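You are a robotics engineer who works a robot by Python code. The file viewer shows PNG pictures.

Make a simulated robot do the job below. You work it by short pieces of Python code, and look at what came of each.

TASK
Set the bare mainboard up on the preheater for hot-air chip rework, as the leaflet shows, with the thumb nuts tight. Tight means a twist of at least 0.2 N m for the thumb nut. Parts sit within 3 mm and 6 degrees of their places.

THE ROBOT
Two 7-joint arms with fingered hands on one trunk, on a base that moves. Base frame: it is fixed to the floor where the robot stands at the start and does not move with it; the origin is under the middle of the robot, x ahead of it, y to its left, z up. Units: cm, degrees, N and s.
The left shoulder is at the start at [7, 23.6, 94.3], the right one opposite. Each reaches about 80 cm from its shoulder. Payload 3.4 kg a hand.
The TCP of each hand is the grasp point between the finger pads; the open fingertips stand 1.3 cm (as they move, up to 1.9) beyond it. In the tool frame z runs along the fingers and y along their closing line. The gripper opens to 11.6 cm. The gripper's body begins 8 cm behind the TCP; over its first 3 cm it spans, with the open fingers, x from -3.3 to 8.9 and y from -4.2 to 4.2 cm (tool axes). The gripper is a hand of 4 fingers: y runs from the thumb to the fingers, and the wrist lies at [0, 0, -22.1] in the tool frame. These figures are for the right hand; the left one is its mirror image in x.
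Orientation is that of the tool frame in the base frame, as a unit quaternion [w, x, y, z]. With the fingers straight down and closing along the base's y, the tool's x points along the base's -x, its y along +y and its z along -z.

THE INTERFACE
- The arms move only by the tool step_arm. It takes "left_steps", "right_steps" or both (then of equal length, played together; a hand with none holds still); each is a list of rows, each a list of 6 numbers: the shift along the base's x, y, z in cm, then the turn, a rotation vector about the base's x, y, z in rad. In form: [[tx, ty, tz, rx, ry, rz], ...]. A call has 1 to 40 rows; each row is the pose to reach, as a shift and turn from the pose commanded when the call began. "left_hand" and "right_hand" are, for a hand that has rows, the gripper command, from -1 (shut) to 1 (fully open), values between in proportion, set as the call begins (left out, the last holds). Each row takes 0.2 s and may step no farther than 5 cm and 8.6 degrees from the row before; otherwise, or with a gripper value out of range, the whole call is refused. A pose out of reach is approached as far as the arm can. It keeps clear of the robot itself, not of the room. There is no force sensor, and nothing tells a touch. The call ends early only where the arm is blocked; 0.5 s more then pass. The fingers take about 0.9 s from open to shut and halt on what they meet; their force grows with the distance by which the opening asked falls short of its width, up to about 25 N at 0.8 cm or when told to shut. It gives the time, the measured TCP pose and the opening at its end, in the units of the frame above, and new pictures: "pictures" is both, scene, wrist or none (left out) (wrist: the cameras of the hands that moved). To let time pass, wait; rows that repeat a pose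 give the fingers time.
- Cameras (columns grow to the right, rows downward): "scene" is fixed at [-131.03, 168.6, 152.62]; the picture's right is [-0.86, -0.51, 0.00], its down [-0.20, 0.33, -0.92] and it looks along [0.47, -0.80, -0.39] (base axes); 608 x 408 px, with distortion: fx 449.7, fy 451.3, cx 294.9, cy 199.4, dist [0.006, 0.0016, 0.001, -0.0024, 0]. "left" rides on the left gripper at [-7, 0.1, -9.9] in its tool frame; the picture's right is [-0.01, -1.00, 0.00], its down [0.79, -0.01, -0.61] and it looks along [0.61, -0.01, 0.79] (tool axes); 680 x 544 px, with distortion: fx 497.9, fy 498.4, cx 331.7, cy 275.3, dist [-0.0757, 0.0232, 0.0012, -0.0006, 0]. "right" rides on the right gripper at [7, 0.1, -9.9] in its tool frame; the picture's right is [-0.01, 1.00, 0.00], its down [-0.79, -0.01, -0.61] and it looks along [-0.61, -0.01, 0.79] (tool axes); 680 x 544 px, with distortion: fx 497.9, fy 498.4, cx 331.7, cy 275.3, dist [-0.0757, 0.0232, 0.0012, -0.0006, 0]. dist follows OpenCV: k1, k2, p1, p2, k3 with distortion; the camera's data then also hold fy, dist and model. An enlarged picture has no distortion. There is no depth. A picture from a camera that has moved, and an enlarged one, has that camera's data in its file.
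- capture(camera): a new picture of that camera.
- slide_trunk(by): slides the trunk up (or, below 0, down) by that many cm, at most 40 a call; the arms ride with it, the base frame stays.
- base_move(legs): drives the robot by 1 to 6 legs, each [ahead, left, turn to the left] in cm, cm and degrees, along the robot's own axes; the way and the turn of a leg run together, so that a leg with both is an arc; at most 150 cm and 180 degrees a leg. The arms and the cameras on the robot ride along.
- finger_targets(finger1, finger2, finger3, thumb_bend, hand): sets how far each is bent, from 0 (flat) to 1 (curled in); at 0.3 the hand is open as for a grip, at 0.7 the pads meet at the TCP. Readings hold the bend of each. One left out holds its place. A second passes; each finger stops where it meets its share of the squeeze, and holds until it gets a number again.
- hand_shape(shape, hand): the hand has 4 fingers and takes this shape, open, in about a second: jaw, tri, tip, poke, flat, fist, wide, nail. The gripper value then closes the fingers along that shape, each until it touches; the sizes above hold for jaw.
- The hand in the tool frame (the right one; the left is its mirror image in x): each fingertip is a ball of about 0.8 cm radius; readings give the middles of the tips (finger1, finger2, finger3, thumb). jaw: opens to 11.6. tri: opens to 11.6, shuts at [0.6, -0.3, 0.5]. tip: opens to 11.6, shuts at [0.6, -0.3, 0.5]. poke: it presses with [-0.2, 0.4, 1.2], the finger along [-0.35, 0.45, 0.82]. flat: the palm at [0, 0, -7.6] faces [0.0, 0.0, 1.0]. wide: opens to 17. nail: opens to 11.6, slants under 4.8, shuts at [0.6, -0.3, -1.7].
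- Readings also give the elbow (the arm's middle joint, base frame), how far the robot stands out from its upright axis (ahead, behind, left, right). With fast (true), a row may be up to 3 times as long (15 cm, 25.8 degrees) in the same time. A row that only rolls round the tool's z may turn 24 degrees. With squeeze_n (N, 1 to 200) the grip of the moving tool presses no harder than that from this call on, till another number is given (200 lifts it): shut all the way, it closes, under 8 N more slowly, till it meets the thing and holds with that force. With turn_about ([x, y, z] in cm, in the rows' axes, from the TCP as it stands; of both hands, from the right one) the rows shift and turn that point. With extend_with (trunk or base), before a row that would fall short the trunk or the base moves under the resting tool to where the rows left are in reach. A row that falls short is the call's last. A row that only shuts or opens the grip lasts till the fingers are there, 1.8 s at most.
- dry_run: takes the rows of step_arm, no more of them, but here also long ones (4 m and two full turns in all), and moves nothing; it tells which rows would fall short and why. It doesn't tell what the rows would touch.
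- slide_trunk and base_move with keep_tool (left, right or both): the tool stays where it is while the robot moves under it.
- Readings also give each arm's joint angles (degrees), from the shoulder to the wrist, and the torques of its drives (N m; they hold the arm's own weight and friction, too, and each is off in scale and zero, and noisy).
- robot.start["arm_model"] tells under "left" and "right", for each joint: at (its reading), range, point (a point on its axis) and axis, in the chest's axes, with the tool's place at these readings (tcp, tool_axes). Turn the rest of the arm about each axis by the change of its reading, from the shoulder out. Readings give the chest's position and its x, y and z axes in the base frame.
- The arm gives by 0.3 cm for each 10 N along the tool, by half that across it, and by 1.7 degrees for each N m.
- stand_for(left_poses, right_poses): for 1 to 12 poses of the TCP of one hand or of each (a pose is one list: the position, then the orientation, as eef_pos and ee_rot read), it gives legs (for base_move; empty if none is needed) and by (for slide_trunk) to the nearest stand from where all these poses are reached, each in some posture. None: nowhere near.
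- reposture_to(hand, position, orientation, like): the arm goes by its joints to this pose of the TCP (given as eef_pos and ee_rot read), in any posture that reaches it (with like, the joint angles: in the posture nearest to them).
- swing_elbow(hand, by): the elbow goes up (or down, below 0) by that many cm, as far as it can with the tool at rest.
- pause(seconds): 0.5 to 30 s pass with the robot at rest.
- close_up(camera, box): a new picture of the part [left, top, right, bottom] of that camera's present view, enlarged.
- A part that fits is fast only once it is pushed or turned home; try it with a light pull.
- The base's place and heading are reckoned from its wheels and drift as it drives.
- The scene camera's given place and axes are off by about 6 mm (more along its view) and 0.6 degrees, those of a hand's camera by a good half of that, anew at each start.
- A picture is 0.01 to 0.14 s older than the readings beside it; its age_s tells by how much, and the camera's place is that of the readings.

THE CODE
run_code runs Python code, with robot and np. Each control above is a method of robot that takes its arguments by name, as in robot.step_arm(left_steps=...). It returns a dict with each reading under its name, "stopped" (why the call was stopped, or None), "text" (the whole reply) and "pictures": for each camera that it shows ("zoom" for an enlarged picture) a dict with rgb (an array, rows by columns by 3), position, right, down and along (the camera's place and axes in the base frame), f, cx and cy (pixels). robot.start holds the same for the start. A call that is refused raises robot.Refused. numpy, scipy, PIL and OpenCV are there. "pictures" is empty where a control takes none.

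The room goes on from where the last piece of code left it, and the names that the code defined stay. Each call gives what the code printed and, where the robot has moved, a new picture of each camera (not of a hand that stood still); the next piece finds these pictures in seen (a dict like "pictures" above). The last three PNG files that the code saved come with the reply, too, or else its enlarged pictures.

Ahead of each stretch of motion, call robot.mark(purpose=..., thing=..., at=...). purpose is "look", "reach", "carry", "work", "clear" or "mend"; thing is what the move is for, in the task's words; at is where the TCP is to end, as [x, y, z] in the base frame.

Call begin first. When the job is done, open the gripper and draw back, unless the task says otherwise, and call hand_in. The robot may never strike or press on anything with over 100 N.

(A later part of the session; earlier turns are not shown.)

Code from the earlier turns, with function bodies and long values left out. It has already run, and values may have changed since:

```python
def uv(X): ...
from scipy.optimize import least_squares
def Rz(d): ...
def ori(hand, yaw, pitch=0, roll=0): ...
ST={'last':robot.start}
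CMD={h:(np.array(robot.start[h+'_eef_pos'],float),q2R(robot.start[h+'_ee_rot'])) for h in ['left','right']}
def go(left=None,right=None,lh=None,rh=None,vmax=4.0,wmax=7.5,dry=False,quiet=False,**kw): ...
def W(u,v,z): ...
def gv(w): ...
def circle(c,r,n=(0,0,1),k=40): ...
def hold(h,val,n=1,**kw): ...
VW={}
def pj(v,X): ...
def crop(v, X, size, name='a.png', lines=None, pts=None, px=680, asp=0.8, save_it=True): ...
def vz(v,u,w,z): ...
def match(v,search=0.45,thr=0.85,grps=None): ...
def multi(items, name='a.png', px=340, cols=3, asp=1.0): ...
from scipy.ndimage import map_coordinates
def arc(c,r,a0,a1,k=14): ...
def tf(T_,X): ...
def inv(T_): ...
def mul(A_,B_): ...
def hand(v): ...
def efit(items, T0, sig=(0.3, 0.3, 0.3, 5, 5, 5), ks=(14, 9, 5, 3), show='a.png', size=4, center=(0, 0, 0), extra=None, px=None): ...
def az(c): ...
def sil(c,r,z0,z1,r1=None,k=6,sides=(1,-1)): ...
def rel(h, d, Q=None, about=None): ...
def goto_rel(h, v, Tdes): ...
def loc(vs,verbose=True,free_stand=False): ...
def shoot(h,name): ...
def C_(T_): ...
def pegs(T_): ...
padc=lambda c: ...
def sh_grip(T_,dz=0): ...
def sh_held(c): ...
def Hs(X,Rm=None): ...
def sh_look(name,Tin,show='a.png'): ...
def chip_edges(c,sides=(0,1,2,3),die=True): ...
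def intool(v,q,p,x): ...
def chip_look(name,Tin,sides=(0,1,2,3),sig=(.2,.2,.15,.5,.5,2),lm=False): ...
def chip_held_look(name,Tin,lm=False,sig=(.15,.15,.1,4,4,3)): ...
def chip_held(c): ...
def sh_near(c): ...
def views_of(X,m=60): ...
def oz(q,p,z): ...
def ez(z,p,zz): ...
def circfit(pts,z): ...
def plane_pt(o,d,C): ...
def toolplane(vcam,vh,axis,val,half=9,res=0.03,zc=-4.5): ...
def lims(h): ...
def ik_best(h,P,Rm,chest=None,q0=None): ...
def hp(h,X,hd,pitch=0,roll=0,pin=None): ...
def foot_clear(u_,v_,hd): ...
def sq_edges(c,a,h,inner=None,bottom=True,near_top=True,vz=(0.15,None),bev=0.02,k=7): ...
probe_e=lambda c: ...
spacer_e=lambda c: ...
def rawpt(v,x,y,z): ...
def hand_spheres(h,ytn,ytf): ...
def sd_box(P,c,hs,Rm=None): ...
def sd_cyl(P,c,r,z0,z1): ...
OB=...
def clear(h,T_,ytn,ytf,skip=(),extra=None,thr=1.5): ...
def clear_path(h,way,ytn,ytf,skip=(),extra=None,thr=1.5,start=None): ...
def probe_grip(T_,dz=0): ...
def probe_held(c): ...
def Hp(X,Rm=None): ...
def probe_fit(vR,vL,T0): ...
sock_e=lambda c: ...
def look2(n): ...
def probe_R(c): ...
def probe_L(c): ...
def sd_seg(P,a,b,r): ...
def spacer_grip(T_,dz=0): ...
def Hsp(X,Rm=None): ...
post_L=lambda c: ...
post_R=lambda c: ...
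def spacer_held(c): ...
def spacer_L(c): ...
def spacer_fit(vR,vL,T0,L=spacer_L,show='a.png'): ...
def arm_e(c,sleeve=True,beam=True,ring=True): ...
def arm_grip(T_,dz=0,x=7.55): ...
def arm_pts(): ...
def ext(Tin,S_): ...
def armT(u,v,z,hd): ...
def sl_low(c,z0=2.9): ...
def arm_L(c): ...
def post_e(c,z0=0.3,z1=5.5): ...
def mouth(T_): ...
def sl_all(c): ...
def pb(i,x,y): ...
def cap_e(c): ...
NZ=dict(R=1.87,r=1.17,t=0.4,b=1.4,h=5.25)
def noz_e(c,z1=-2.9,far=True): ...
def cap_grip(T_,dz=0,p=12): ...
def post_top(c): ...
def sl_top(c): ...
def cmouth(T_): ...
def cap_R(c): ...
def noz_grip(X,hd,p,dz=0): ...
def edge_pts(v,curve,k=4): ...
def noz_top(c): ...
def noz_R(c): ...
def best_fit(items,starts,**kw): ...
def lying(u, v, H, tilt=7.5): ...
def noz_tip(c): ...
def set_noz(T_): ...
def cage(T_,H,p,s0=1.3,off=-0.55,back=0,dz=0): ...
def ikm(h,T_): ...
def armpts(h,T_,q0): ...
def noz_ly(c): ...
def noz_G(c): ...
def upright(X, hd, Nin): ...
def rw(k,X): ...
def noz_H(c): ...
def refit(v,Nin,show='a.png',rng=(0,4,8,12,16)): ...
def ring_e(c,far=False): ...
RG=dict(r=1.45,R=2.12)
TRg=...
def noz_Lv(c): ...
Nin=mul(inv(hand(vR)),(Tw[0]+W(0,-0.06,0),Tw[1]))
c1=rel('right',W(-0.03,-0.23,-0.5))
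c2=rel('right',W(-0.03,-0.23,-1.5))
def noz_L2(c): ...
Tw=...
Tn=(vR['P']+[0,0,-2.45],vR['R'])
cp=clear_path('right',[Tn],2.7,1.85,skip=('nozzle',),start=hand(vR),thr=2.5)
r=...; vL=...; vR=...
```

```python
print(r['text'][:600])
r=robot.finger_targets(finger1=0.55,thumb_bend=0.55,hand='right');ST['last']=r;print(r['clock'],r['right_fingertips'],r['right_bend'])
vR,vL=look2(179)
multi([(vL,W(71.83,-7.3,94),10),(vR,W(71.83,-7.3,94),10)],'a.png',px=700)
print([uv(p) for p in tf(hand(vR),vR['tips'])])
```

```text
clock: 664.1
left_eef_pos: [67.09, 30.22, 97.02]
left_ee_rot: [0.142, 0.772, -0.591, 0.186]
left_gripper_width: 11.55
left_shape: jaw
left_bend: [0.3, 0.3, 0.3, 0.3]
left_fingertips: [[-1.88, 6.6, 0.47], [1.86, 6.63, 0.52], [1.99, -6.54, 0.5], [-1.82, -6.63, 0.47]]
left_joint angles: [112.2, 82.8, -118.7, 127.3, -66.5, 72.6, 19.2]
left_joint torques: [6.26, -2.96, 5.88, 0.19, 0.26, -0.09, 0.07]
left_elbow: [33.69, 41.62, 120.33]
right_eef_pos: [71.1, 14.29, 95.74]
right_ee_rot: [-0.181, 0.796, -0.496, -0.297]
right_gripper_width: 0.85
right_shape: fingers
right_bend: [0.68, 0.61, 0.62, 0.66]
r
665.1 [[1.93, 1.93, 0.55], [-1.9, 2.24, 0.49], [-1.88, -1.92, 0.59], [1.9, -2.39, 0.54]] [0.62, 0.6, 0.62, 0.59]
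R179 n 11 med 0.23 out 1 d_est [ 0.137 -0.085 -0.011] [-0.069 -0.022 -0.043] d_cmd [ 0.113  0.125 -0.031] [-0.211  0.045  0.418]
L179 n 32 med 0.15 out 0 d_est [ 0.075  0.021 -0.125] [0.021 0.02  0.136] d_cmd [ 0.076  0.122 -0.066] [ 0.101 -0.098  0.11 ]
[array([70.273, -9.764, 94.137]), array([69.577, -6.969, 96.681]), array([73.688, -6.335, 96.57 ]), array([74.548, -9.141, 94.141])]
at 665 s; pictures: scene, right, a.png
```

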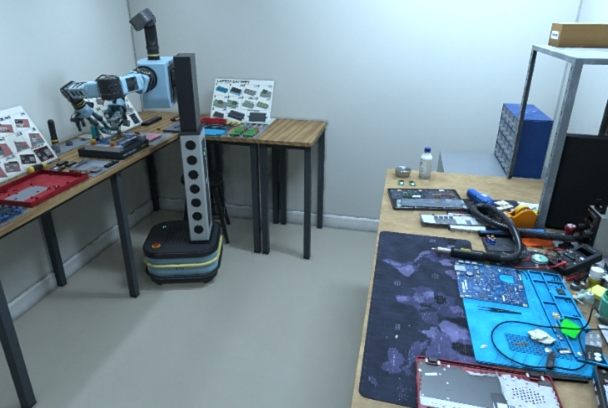

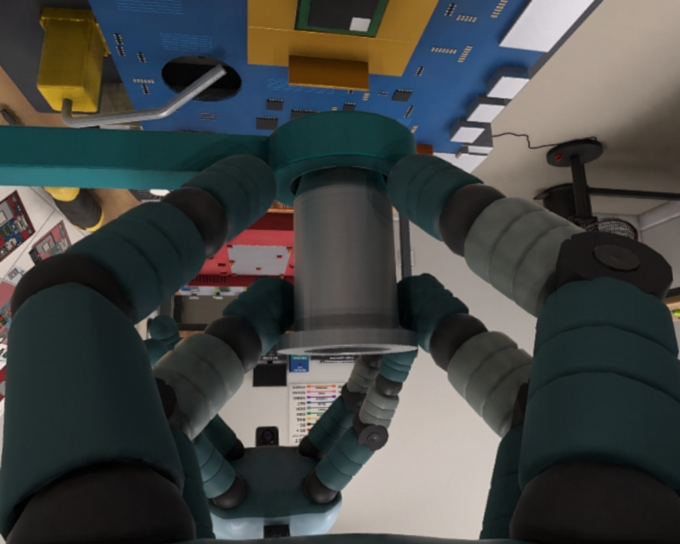

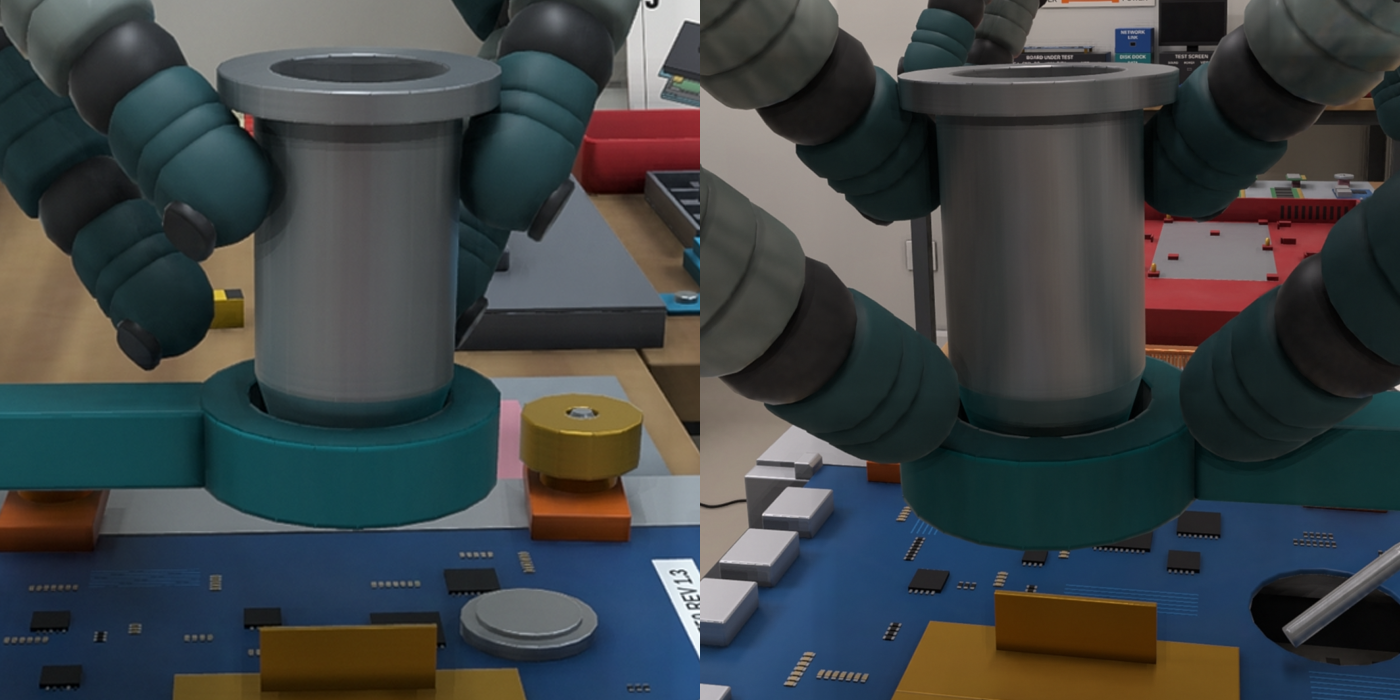

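```python
r=robot.finger_targets(finger1=0.55,hand='right');ST['last']=r;print(r['clock'],r['right_fingertips'],r['right_bend'])
tp=np.array([uv(p) for p in tf(hand(vR),np.array(r['right_fingertips']))]);print(tp)
dr=np.linalg.norm(tp[:,:2]-[71.82,-7.33],axis=1);print(dr)
if dr[0]>3.05 and dr[3]>3.05 and tp[3,1]<-8.95:
    c=rel('right',W(0,0,-(min(tp[1,2],tp[2,2])-94.3)))
    robot.mark(purpose='carry',thing='nozzle into the ring',at=[float(x) for x in c[0]])
    go(right=[c],vmax=0.4)
vR,vL=look2(180)
multi([(vL,W(71.83,-7.3,93),10),(vR,W(71.83,-7.3,93),10)],'a.png',px=700)
print([uv(p) for p in tf(hand(vR),vR['tips'])])
```

```text
666.3 [[1.91, 2.76, 0.41], [-1.9, 2.24, 0.49], [-1.88, -1.92, 0.59], [1.9, -2.99, 0.5]] [0.56, 0.6, 0.62, 0.55]
[[69.463 -9.956 94.261]
 [69.577 -6.969 96.681]
 [73.688 -6.335 96.57 ]
 [75.146 -9.083 94.169]]
[3.529 2.272 2.116 3.76 ]
t 668.0 stopped None
right [71.22 14.22 93.57] err [0.046 0.098 0.062] rot err [-0.195  0.107  0.444] w 4.4 q [60.6, 37.6, -87.2, 137.8, 50.6, -57.5, -70.6]
R180 n 11 med 0.32 out 0 d_est [ 0.135 -0.041 -0.033] [-0.03  -0.011  0.04 ] d_cmd [0.148 0.121 0.006] [-0.144  0.098  0.454]
L180 n 31 med 0.17 out 0 d_est [ 0.071  0.018 -0.128] [0.022 0.018 0.134] d_cmd [ 0.072  0.119 -0.064] [ 0.103 -0.103  0.108]
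[array([69.335, -9.91 , 91.979]), array([69.53 , -6.864, 94.314]), array([73.719, -6.349, 94.339]), array([75.178, -9.092, 91.933])]
at 668 s; pictures: scene, right, a.png
```

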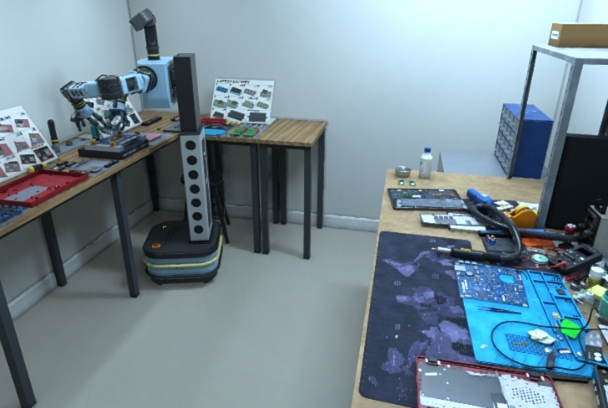

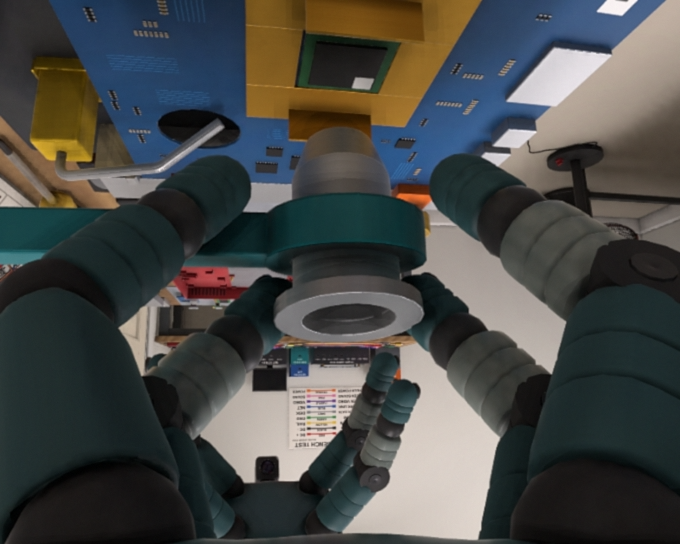

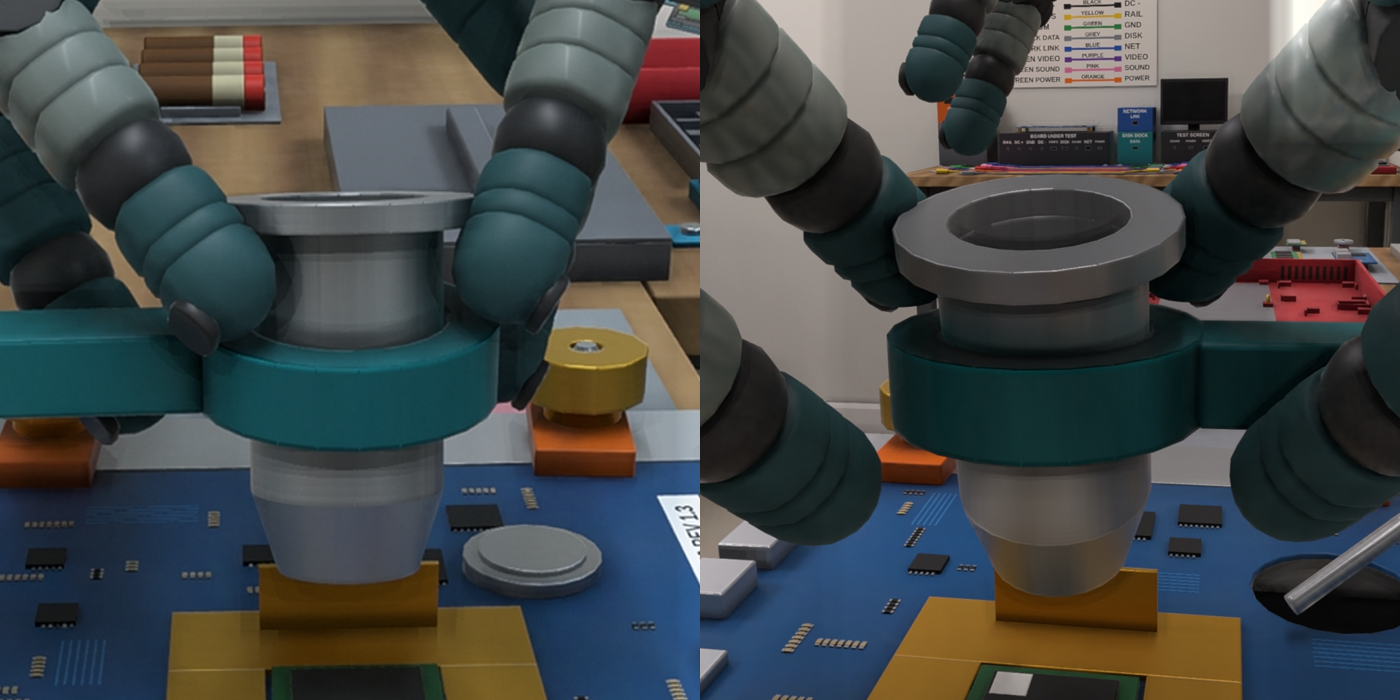

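```python
robot.mark(purpose='clear',thing='nozzle',at=[float(x) for x in CMD['right'][0]])
r=robot.finger_targets(finger2=0.53,finger3=0.53,hand='right');ST['last']=r;print(r['clock'],r['right_fingertips'],r['right_bend'])
vR,vL=look2(181)
multi([(vL,W(71.83,-7.3,92),10),(vR,W(71.83,-7.3,92),10)],'a.png',px=700)
print([uv(p) for p in tf(hand(vR),vR['tips'])])
```

```text
669.4 [[1.88, 2.91, 0.5], [-1.87, 2.98, 0.47], [-1.89, -2.61, 0.51], [1.9, -2.99, 0.5]] [0.55, 0.55, 0.57, 0.55]
R181 n 10 med 0.42 out 0 d_est [ 0.136 -0.044 -0.04 ] [-0.047 -0.023  0.038] d_cmd [0.161 0.118 0.019] [-0.163  0.086  0.442]
L181 n 30 med 0.17 out 0 d_est [ 0.076  0.022 -0.135] [0.022 0.025 0.134] d_cmd [ 0.076  0.123 -0.071] [ 0.102 -0.093  0.108]
[array([69.347, -9.917, 91.992]), array([68.893, -7.132, 94.462]), array([74.421, -6.303, 94.414]), array([75.19 , -9.1  , 91.946])]
at 669 s; pictures: scene, a.png
```

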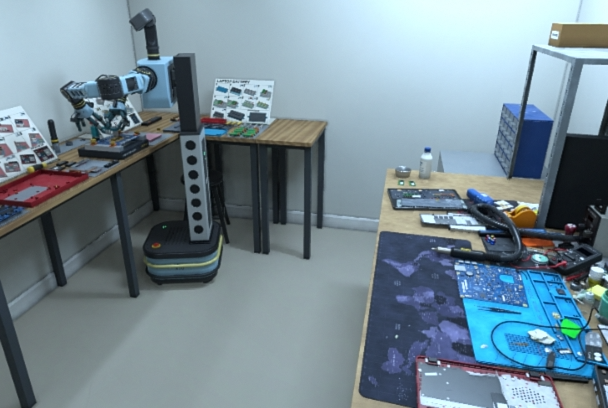

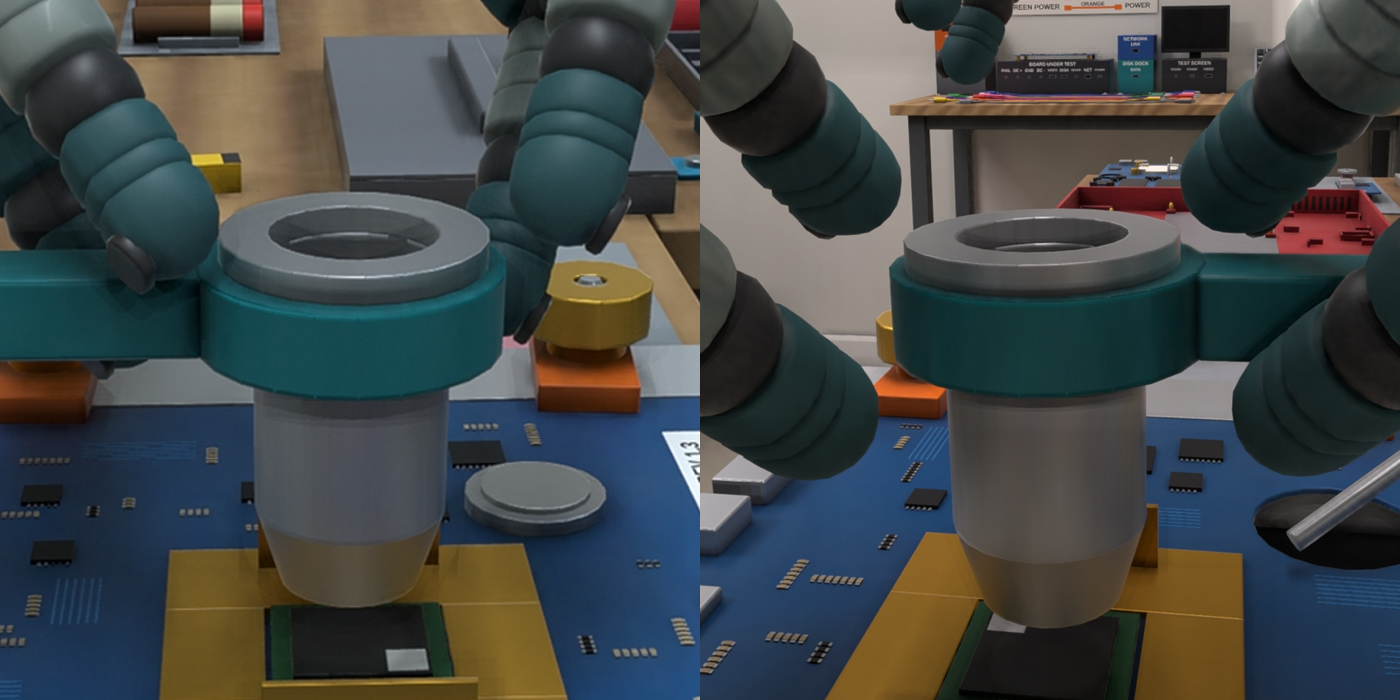

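```python
def noz_S(c):
    p=NZ;a=az(c)
    return [circle([0,0,0],p['r'],k=24),arc([0,0,0],p['R'],a+110,a+250,12),arc([0,0,0],p['R'],a-75,a+75,12)]+sil(c,p['b'],-2.6,-4.1,k=6)+[arc([0,0,-p['h']],p['rt'],a-60,a+60,8)]
TNs=efit([(vL,noz_S),(vR,noz_S)],(W(71.82,-7.33,93.74),np.eye(3)),sig=(0.2,0.2,0.2,2,2,0.01),ks=(12,6,3),center=(0,0,-2.5),size=8,px=500,show='b.png')
print(uv(TNs[0]),Rz(-18)@TNs[1][:,2])
Xw=W(107.9,-4.9,89)
multi([(VW[n],Xw,18) for n in ['R166','L156','R169']],'a.png',px=560,asp=1.1)
for hd in (30,40):
  for p in (6,9,12,15):
    T_=hp('right',(107.9,-4.9,91.6),hd,p,pin=(0,0,0.45));q,pts=armpts('right',T_,[80,19,-89,50,77,-70,-67]);e=ik_best('right',*C_(T_),q0=q)[1]
    print(hd,p,q.round(0),'%.2f'%e,clear('right',T_,3.0,3.0,thr=3))
```

```text
efit n 136 med 0.71 in2px 0.96 dx [-0.024 -0.074 -0.019] deg [ 0.145 -0.513  0.   ]
[71.774 -7.393 93.721] [-0.009  0.     1.   ]
30 6 [ 84. -16. -89.  12.  85. -78. -74.] 0.82 {'wand': 1.13, 'wall': 1.48}
30 9 [ 84. -13. -89.  20.  82. -76. -69.] 0.05 {'wand': 1.12, 'wall': 1.68}
30 12 [ 83.  -5. -89.  35.  79. -75. -62.] 0.00 {'wand': 1.11, 'wall': 1.87}
30 15 [ 83.  -0. -89.  44.  76. -73. -57.] 0.00 {'wand': 1.1, 'wall': 2.08}
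40 6 [ 84. -16. -90.  12.  86. -78. -84.] 0.79 {'wand': 1.13, 'wall': 0.9}
40 9 [ 84. -11. -89.  21.  84. -76. -80.] 0.04 {'wand': 1.12, 'wall': 1.07}
40 12 [ 83.  -4. -89.  36.  81. -74. -72.] 0.00 {'wand': 1.11, 'wall': 1.25}
40 15 [ 82.   1. -89.  45.  78. -71. -68.] 0.00 {'wand': 1.1, 'wall': 1.43}
at 669 s; pictures: b.png, a.png
```

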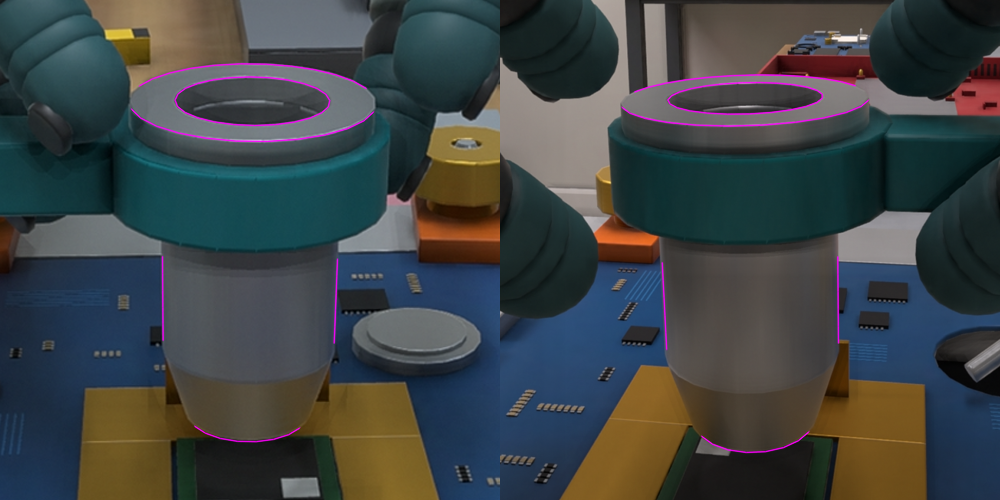

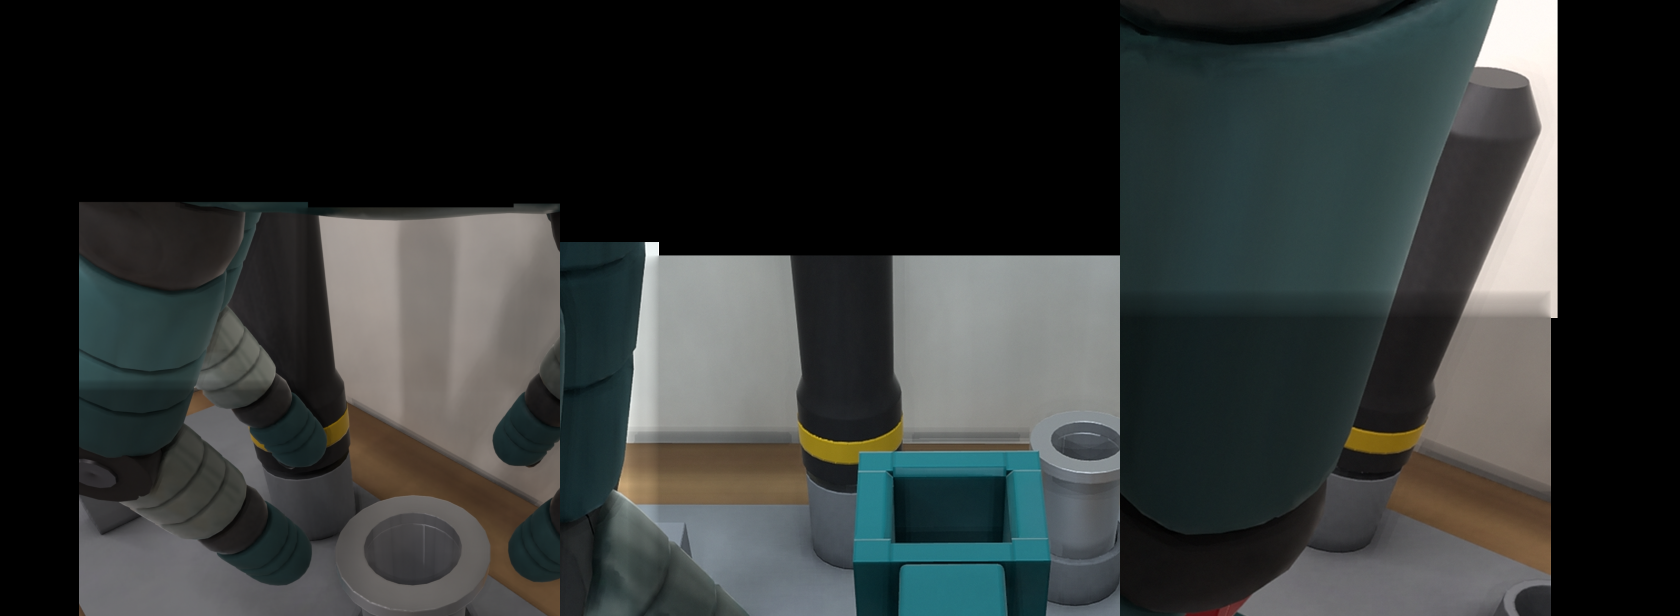

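```python
WD=dict(r=1.58,rt=1.0,c=1.5,L=13.0,rf=1.83)
def wand_e(c,z0=-1.8,z1=-9.5,top=True,sides=(1,-1)):
    p=WD;cs=sil(c,p['r'],z0,z1,k=14,sides=sides)
    if top: cs+=sil(c,p['rt']+0.04,-0.1,-p['c']+0.1,r1=p['r']-0.04,k=5,sides=sides)+[arc([0,0,0],p['rt'],az(c)+120,az(c)+240,8)]
    return cs
TW0=(W(107.9,-4.9,96.2),np.eye(3))
its=[]
for n in ['L153','R165','R169','R175']:
    v=VW[n];c=tf(inv(TW0),v['position'])[0]
    rings=[circle([0,0,z],r) for z,r in ((0,1.0),(-1.5,1.58),(-10.2,1.58),(-10.8,1.83),(-12.4,1.83),(-13.1,1.6),(-16.1,1.6))]
    its.append((v,tf(TW0,[0,0,-7.5])[0],10,[tf(TW0,x) for x in wand_e(c)+rings]))
multi(its[:3],'a.png',px=500,asp=1.9);
```

```text
at 669 s; pictures: a.png
```

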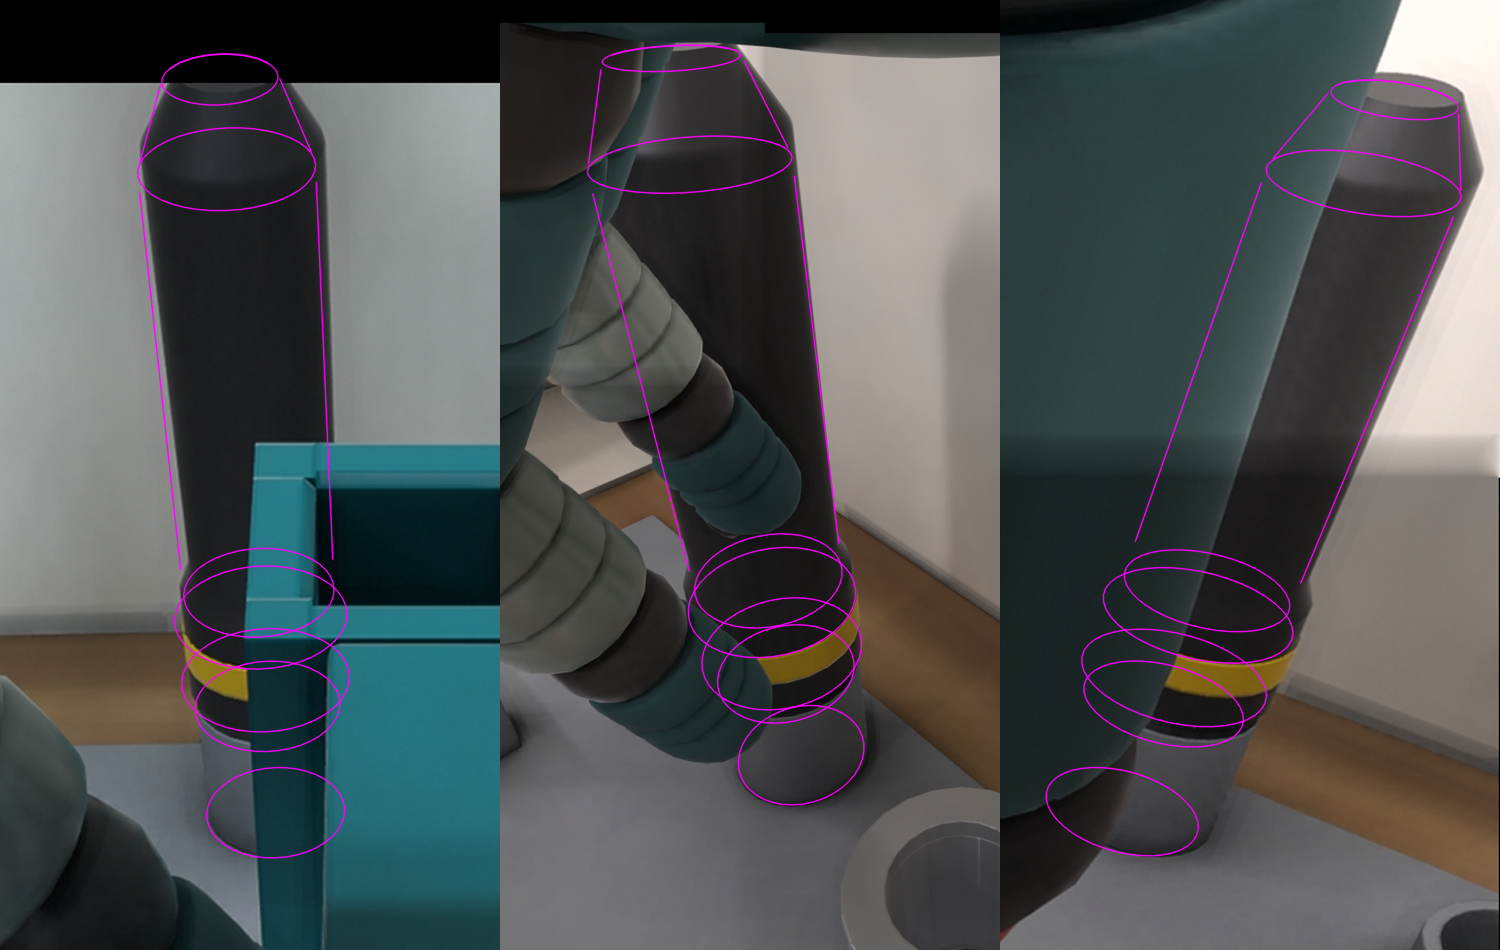

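```python
WD.update(r=1.6,c=1.4)
TW=efit([(VW['L153'],lambda c:wand_e(c,z1=-6.5)[:4]),(VW['R169'],lambda c:wand_e(c,sides=(1,))),(VW['R165'],lambda c:wand_e(c,sides=(1,))[:2])],(W(108.0,-5.05,96.5),np.eye(3)),sig=(0.3,0.3,0.3,1,1,0.01),ks=(14,8,4,3),center=(0,0,-5),size=13,px=450,show='b.png')
print(uv(TW[0]),Rz(-18)@TW[1][:,2])
wc=uv(TW[0])[:2]
OB['wand']=lambda P:np.minimum(sd_cyl(P,wc,1.62,80,96.5),sd_cyl(P,wc,1.85,80,86))
OB['nozzle']=lambda P:np.minimum(sd_cyl(P,np.array([71.78,-7.38]),1.9,93.3,93.75),sd_cyl(P,np.array([71.78,-7.38]),1.4,88.2,93.3))
def wand_grip(T_,depth,hd=30,p=12): 
    Rg=ori('right',17+hd,p);return (tf(T_,[0,0,-depth])[0]-Rg@np.array([0,0,0.45]),Rg)
T0=hand(vR);Th=wand_grip((TW[0],np.eye(3)),-1.2)
ways=[(T0[0]+W(0,-0.6,3.6),T0[1]),hp('right',(80,-14,101.5),78,32,pin=(0,0,0)),hp('right',(99,-11,101.5),42,17,pin=(0,0,0)),Th]
cp=clear_path('right',ways,3.2,3.2,start=T0,thr=3);print(cp)
r=go(right=[C_(w) for w in ways]+[C_(wand_grip((TW[0],np.eye(3)),4.6))],dry=True)
```

```text
efit n 74 med 0.26 in2px 0.93 dx [-0.126 -0.06  -0.111] deg [ 0.223  0.606 -0.   ]
[107.862  -5.068  96.389] [ 0.009 -0.007  1.   ]
[{'nozzle': 0.63, 'arm': 0.14}, {'nozzle': 2.17, 'arm': 1.64}, {}, {'wand': 1.39, 'wall': 1.86}]
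14 rows every row is in reach
right fingertips at the last pose, as now bent (base frame): [[100.9, 29.2, 91.3], [103.4, 32.0, 92.1], [107.5, 28.2, 92.1], [105.3, 25.2, 91.3]]
at 669 s; pictures: scene, b.png
```

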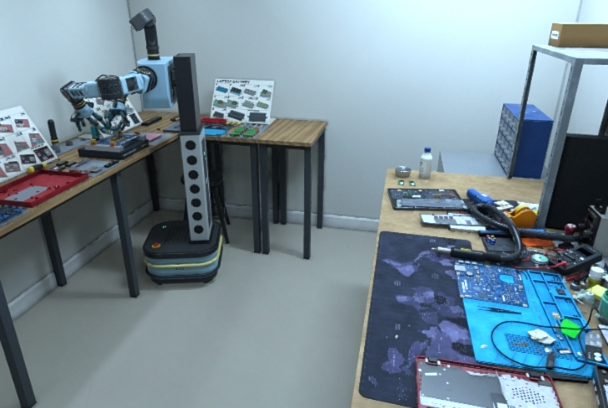

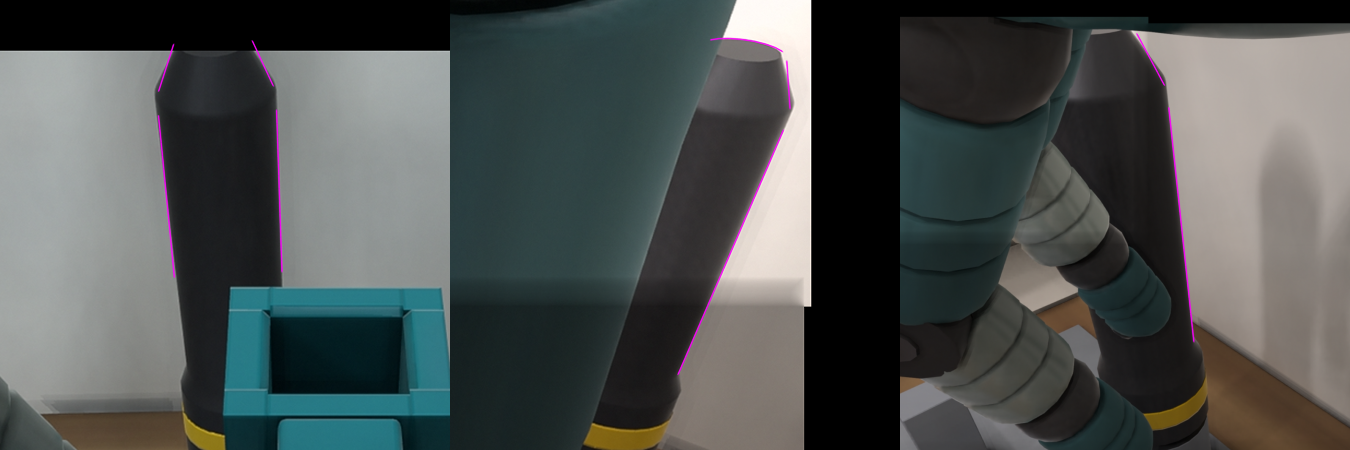

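```python
robot.mark(purpose='reach',thing='hot-air wand',at=[float(x) for x in C_(Th)[0]])
go(right=[goto_rel('right',vR,ways[0])]+[C_(w) for w in ways[1:]],rh=gv(4.7),vmax=3.0,wmax=6.5)
vR=shoot('right','R182')
def wand_R(c): return wand_e(c,z0=-1.9,z1=-8)+[arc([0,0,0],WD['rt'],az(c)-70,az(c)+70,8)]
TW2=efit([(vR,wand_R)],TW,sig=(0.4,0.4,0.2,1,1,0.01),ks=(30,20,12,6,3),center=(0,0,-2),size=10,px=700);print(uv(TW2[0]),Rz(-18)@TW2[1][:,2])
vL=shoot('left','L182');match(vL,0.45,0.85);loc([vL]);crop(vL,W(71.8,-7.3,91),14,'b.png');
```

```text
t 674.0 stopped None
right [104.3   28.72  97.99] err [0.078 0.2   0.027] rot err [ 0.378 -0.135 -0.067] w 4.68 q [85.0, -2.9, -76.3, 40.0, 70.2, -84.1, -60.8]
efit n 40 med 0.83 in2px 0.78 dx [-0.108 -0.083  0.003] deg [ 0.662 -0.95   0.   ]
[107.734  -5.113  96.393] [-0.01  -0.013  1.   ]
L182 n 31 med 0.17 out 0 d_est [ 0.074  0.023 -0.13 ] [0.014 0.02  0.132] d_cmd [ 0.07   0.143 -0.079] [ 0.088 -0.103  0.103]
at 674 s; pictures: scene, right, a.png, b.png
```

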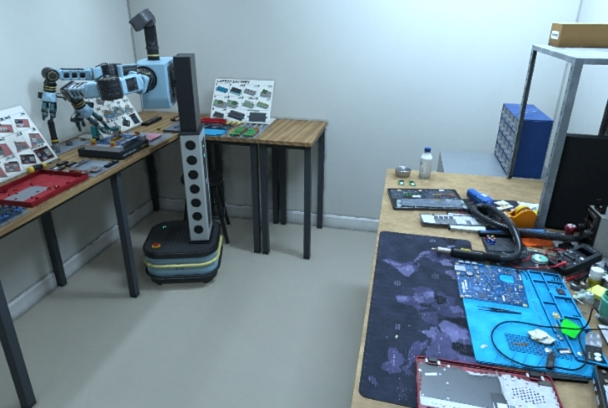

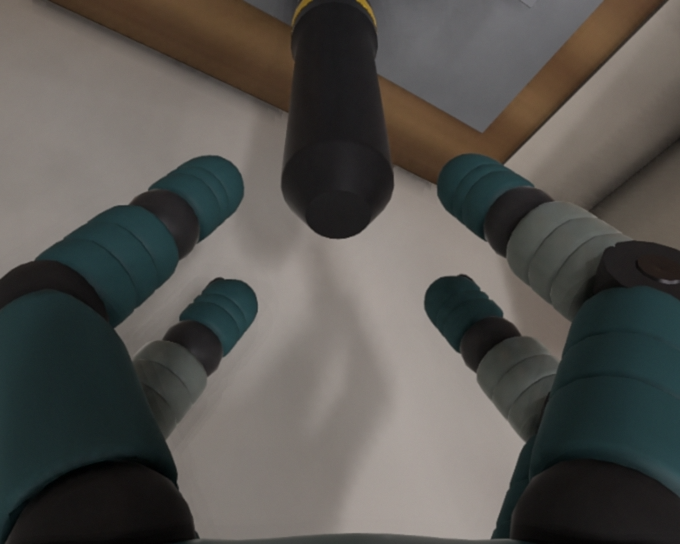

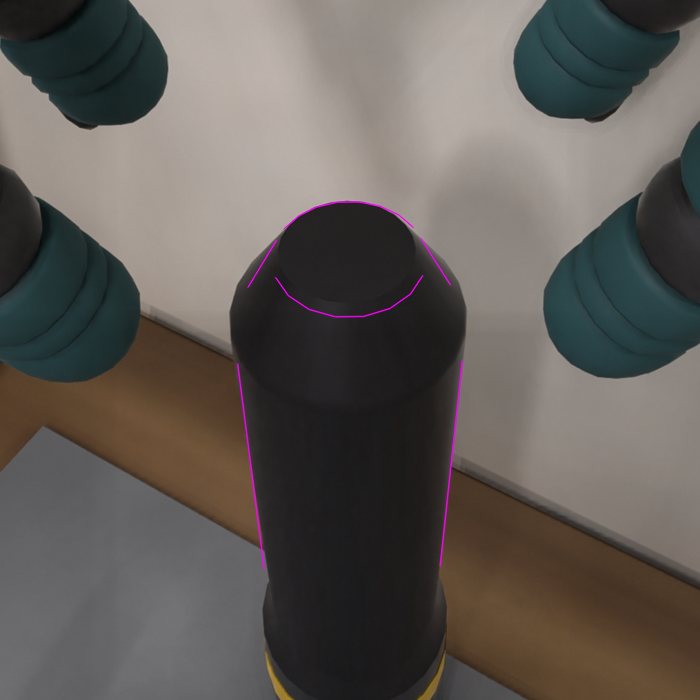

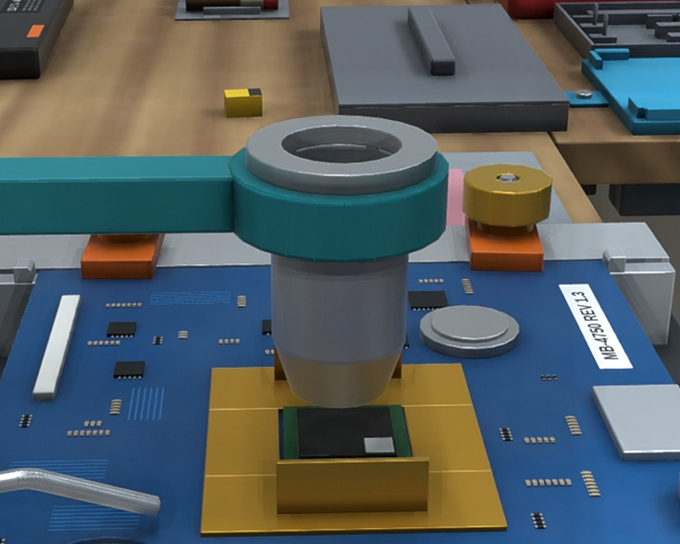

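```python
WD.update(rt=0.88,c=1.3,r=1.6)
def wand_R(c,z0=-1.9,z1=-8):
    p=WD;a=az(c)
    return sil(c,p['r'],z0,z1,k=14)+sil(c,p['rt']+0.11,-0.2,-p['c']+0.2,r1=p['r']-0.11,k=5)+[arc([0,0,0],p['rt'],a+130,a+230,8),arc([0,0,0],p['rt'],a-70,a+70,8)]
TW2=efit([(vR,wand_R),(VW['L153'],lambda c:wand_e(c,z1=-6.5)[:4])],TW,sig=(0.4,0.4,0.2,1,1,0.01),ks=(20,12,6,3),center=(0,0,-2),size=9,px=550);print(uv(TW2[0]),Rz(-18)@TW2[1][:,2])
TW3=efit([(vR,wand_R)],(TW2[0],np.eye(3)),sig=(0.4,0.4,0.2,0.3,0.3,0.01),ks=(12,6,3),show=None);print(uv(TW3[0]),Rz(-18)@TW3[1][:,2])
```

```text
efit n 82 med 0.57 in2px 0.93 dx [-0.102 -0.034  0.091] deg [ 0.399 -1.236  0.   ]
[107.754  -5.069  96.48 ] [-0.014 -0.007  1.   ]
efit n 47 med 0.86 in2px 0.77 dx [-0.017 -0.024  0.034] deg [ 0.153 -0.215  0.   ]
[107.73   -5.086  96.514] [-0.004 -0.001  1.   ]
at 674 s; pictures: a.png
```

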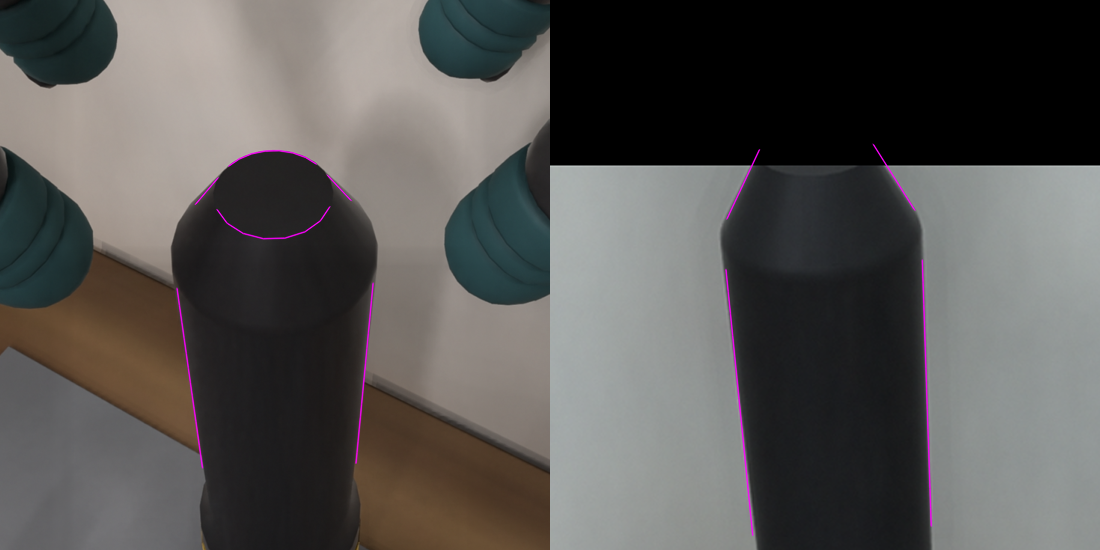

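```python
TW3=(np.r_[(TW2[0]+TW3[0])[:2]/2+W(0.03,0.01,0)[:2],96.5],np.eye(3));wc=uv(TW3[0])[:2]
Tg=wand_grip(TW3,4.5)
cp=clear_path('right',[Tg],3.1,3.1,start=hand(vR),thr=3);print(cp)
c=goto_rel('right',vR,Tg)
if min(cp[0].values())>0.6:
    robot.mark(purpose='reach',thing='hot-air wand',at=[float(x) for x in c[0]])
    go(right=[c],vmax=1.4)
    vR=shoot('right','R183')
    TW4=efit([(vR,lambda c:wand_R(c,z1=-9.5))],TW3,sig=(0.4,0.4,0.2,0.5,0.5,0.01),ks=(30,20,12,6,3),center=(0,0,-5),size=16,px=700);print(uv(TW4[0]),Rz(-18)@TW4[1][:,2])
    print(np.array([uv(p-TW4[0]) for p in tf(hand(vR),vR['tips'])]),tf(inv(hand(vR)),tf(TW4,[0,0,-4.5])))
```

```text
[{'wand': 1.02, 'wall': 1.77}]
t 675.6 stopped None
right [104.08  28.32  92.32] err [ 0.015  0.065 -0.104] rot err [-0.235  0.208 -0.   ] w 4.68 q [79.5, -3.1, -77.8, 39.4, 67.6, -79.9, -60.7]
efit n 38 med 0.87 in2px 0.74 dx [ 0.022  0.028 -0.038] deg [ 0.358 -0.039  0.   ]
[107.802  -5.048  96.462] [-0.003 -0.006  1.   ]
[[-3.233  1.726 -4.894]
 [-0.03   3.567 -4.139]
 [ 3.069 -1.986 -3.964]
 [-0.178 -3.715 -4.849]] [[-0.195  0.076  0.515]]
at 676 s; pictures: scene, right, a.png
```

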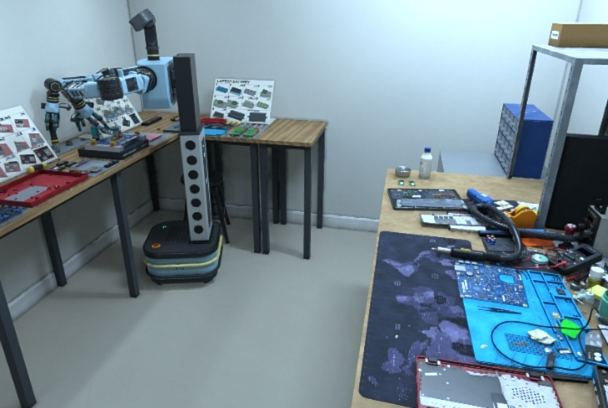

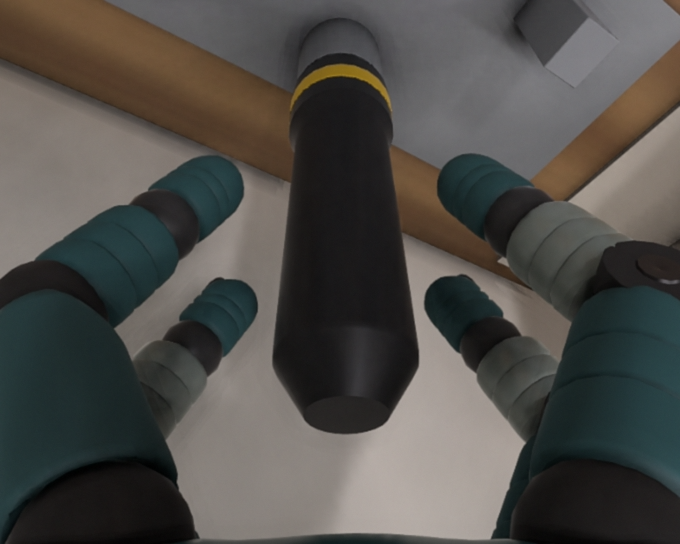

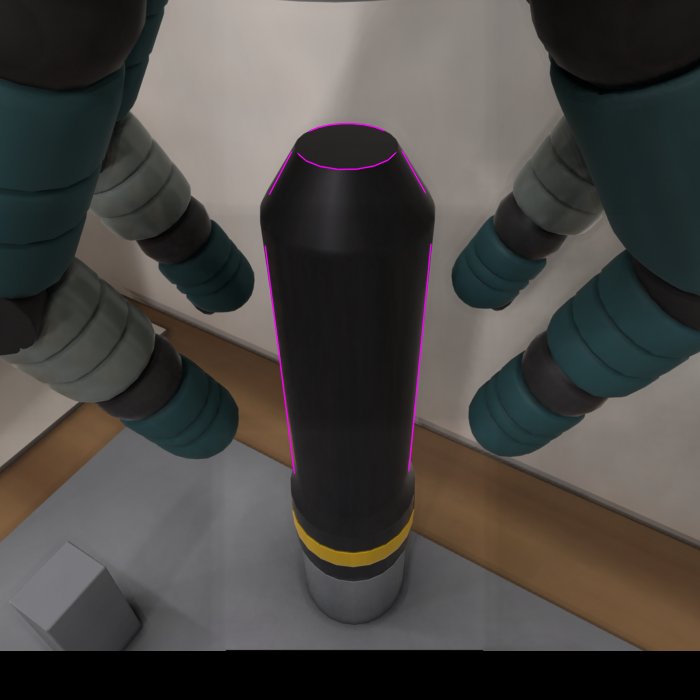

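```python
d=vR['R']@np.array([-0.17,0.07,0]);d[2]=0
c=rel('right',d)
robot.mark(purpose='reach',thing='hot-air wand',at=[float(x) for x in c[0]])
go(right=[c])
hold('right',-1,n=7,squeeze_n=10)
vR=shoot('right','R184')
def wand_G(c):
    p=WD;a=az(c)
    return sil(c,p['r'],-1.6,-2.8,k=6)+sil(c,p['r'],-7.8,-9.5,k=6)+sil(c,p['rt']+0.11,-0.2,-p['c']+0.2,r1=p['r']-0.11,k=5)+[arc([0,0,0],p['rt'],a+130,a+230,8),arc([0,0,0],p['rt'],a-70,a+70,8),arc([0,0,WD['y0']],p['rf'],a-65,a+65,10),arc([0,0,WD['y1']],p['rf'],a-65,a+65,10)]
# heights of the yellow band from the previous view
v=VW['R183'];c_=tf(inv(TW4),v['position'])[0];a=np.radians(az(c_));zs=np.arange(-13.5,-10,0.02)
col=np.array([[map_coordinates(v['rgb'][...,ch].astype(float),[[p[1]],[p[0]]],order=1)[0] for ch in range(3)] for p in pj(v,tf(TW4,np.c_[0*zs+1.83*np.cos(a),0*zs+1.83*np.sin(a),zs]))])
yel=zs[(col[:,0]-col[:,2])>45];WD.update(y0=yel.max(),y1=yel.min());print(WD)
TW5=efit([(vR,wand_G)],TW4,sig=(0.4,0.4,0.2,3,3,0.01),ks=(30,20,12,6,3),center=(0,0,-6),size=16,px=700);print(uv(TW5[0]),Rz(-18)@TW5[1][:,2])
print(np.array([uv(p) for p in tf(inv(TW5),tf(hand(vR),vR['tips']))]))
```

```text
t 676.2 stopped None
right [104.08  28.41  92.34] err [-0.046 -0.015 -0.084] rot err [-0.235  0.208 -0.   ] w 4.68 q [79.7, -3.8, -77.7, 38.0, 67.7, -79.7, -61.4]
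t 679.0 None w 0.84 [[1.9, 0.99, 0.42], [-1.91, 1.16, 0.46], [-1.87, -1.36, 0.39], [1.91, -0.93, 0.25]] [0.69, 0.68, 0.67, 0.68]
{'r': 1.6, 'rt': 0.88, 'c': 1.3, 'L': 13.0, 'rf': 1.83, 'y0': np.float64(-10.960000000000054), 'y1': np.float64(-11.820000000000036)}
efit n 50 med 0.56 in2px 0.90 dx [-0.202 -0.33   0.121] deg [ 1.089 -0.835 -0.   ]
[107.508  -5.299  96.583] [-0.022 -0.019  1.   ]
[[-2.057  0.065 -4.924]
 [ 1.147  2.047 -4.326]
 [ 2.326 -0.18  -4.24 ]
 [-1.158 -1.63  -4.741]]
at 679 s; pictures: scene, right, a.png
```

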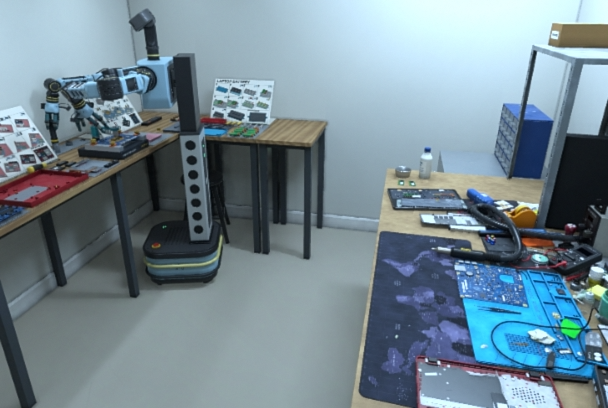

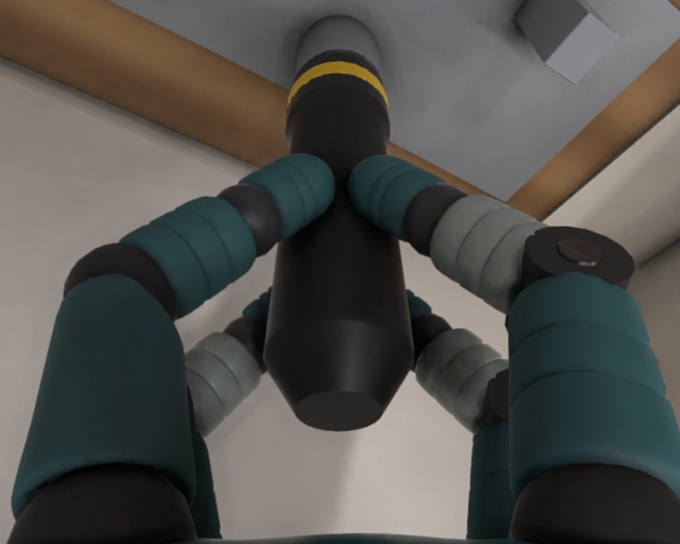

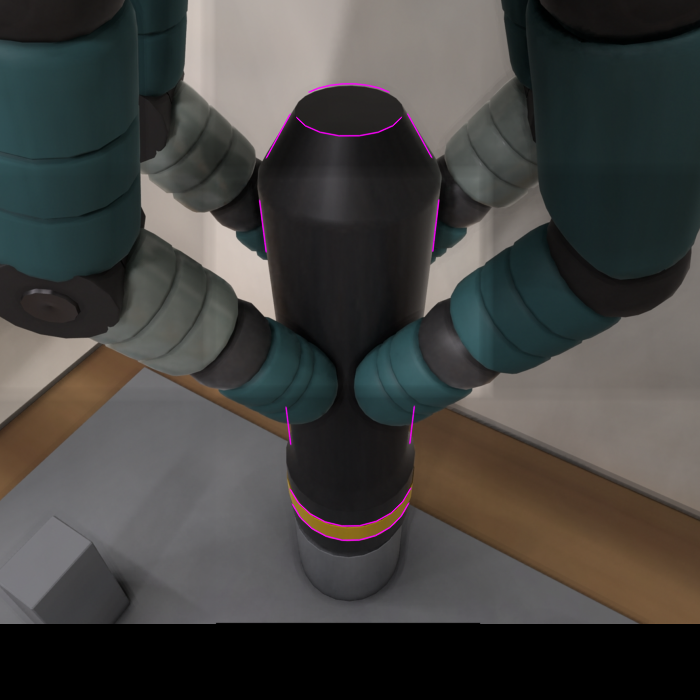

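```python
Win=mul(inv(hand(vR)),TW5);print(Win[0],Win[1][:,2])
c=rel('right',W(-0.03,-0.03,2.0))
robot.mark(purpose='carry',thing='hot-air wand',at=[float(x) for x in c[0]])
go(right=[c],vmax=0.6)
vR=shoot('right','R185')
def wand_G(c):
    p=WD;a=az(c)
    return sil(c,p['r'],-1.6,-2.8,k=6)+sil(c,p['rf'],-10.3,-11.7,k=6)+sil(c,p['rt']+0.11,-0.2,-p['c']+0.2,r1=p['r']-0.11,k=5)+[arc([0,0,0],p['rt'],a+130,a+230,8),arc([0,0,0],p['rt'],a-70,a+70,8),arc([0,0,WD['y0']],p['rf'],a-65,a+65,10),arc([0,0,WD['y1']],p['rf'],a-65,a+65,10)]
TW6=efit([(vR,wand_G)],mul(hand(vR),Win),sig=(0.4,0.4,0.2,3,3,0.01),ks=(30,20,12,6,3),center=(0,0,-6),size=16,px=700);print(uv(TW6[0]),Rz(-18)@TW6[1][:,2])
W2=mul(inv(hand(vR)),TW6);print(W2[0],W2[1][:,2],vR['tips'])
```

```text
[-0.666 -0.112 -4.128] [-0.168 -0.009 -0.986]
t 680.2 stopped None
right [104.16  28.53  94.47] err [0.053 0.141 0.046] rot err [-0.235  0.208 -0.   ] w 0.88 q [82.7, -3.0, -81.1, 39.2, 72.4, -80.2, -60.6]
efit n 57 med 0.55 in2px 0.95 dx [ 0.031 -0.031  0.015] deg [ 0.239  0.358 -0.   ]
[107.631  -5.331  98.718] [-0.019 -0.025  1.   ]
[-0.667 -0.156 -4.143] [-0.169 -0.017 -0.985] [[ 1.94  0.92  0.44]
 [-1.89  1.1   0.44]
 [-1.87 -1.36  0.39]
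 [ 1.94 -1.    0.35]]
at 680 s; pictures: scene, right, a.png
```

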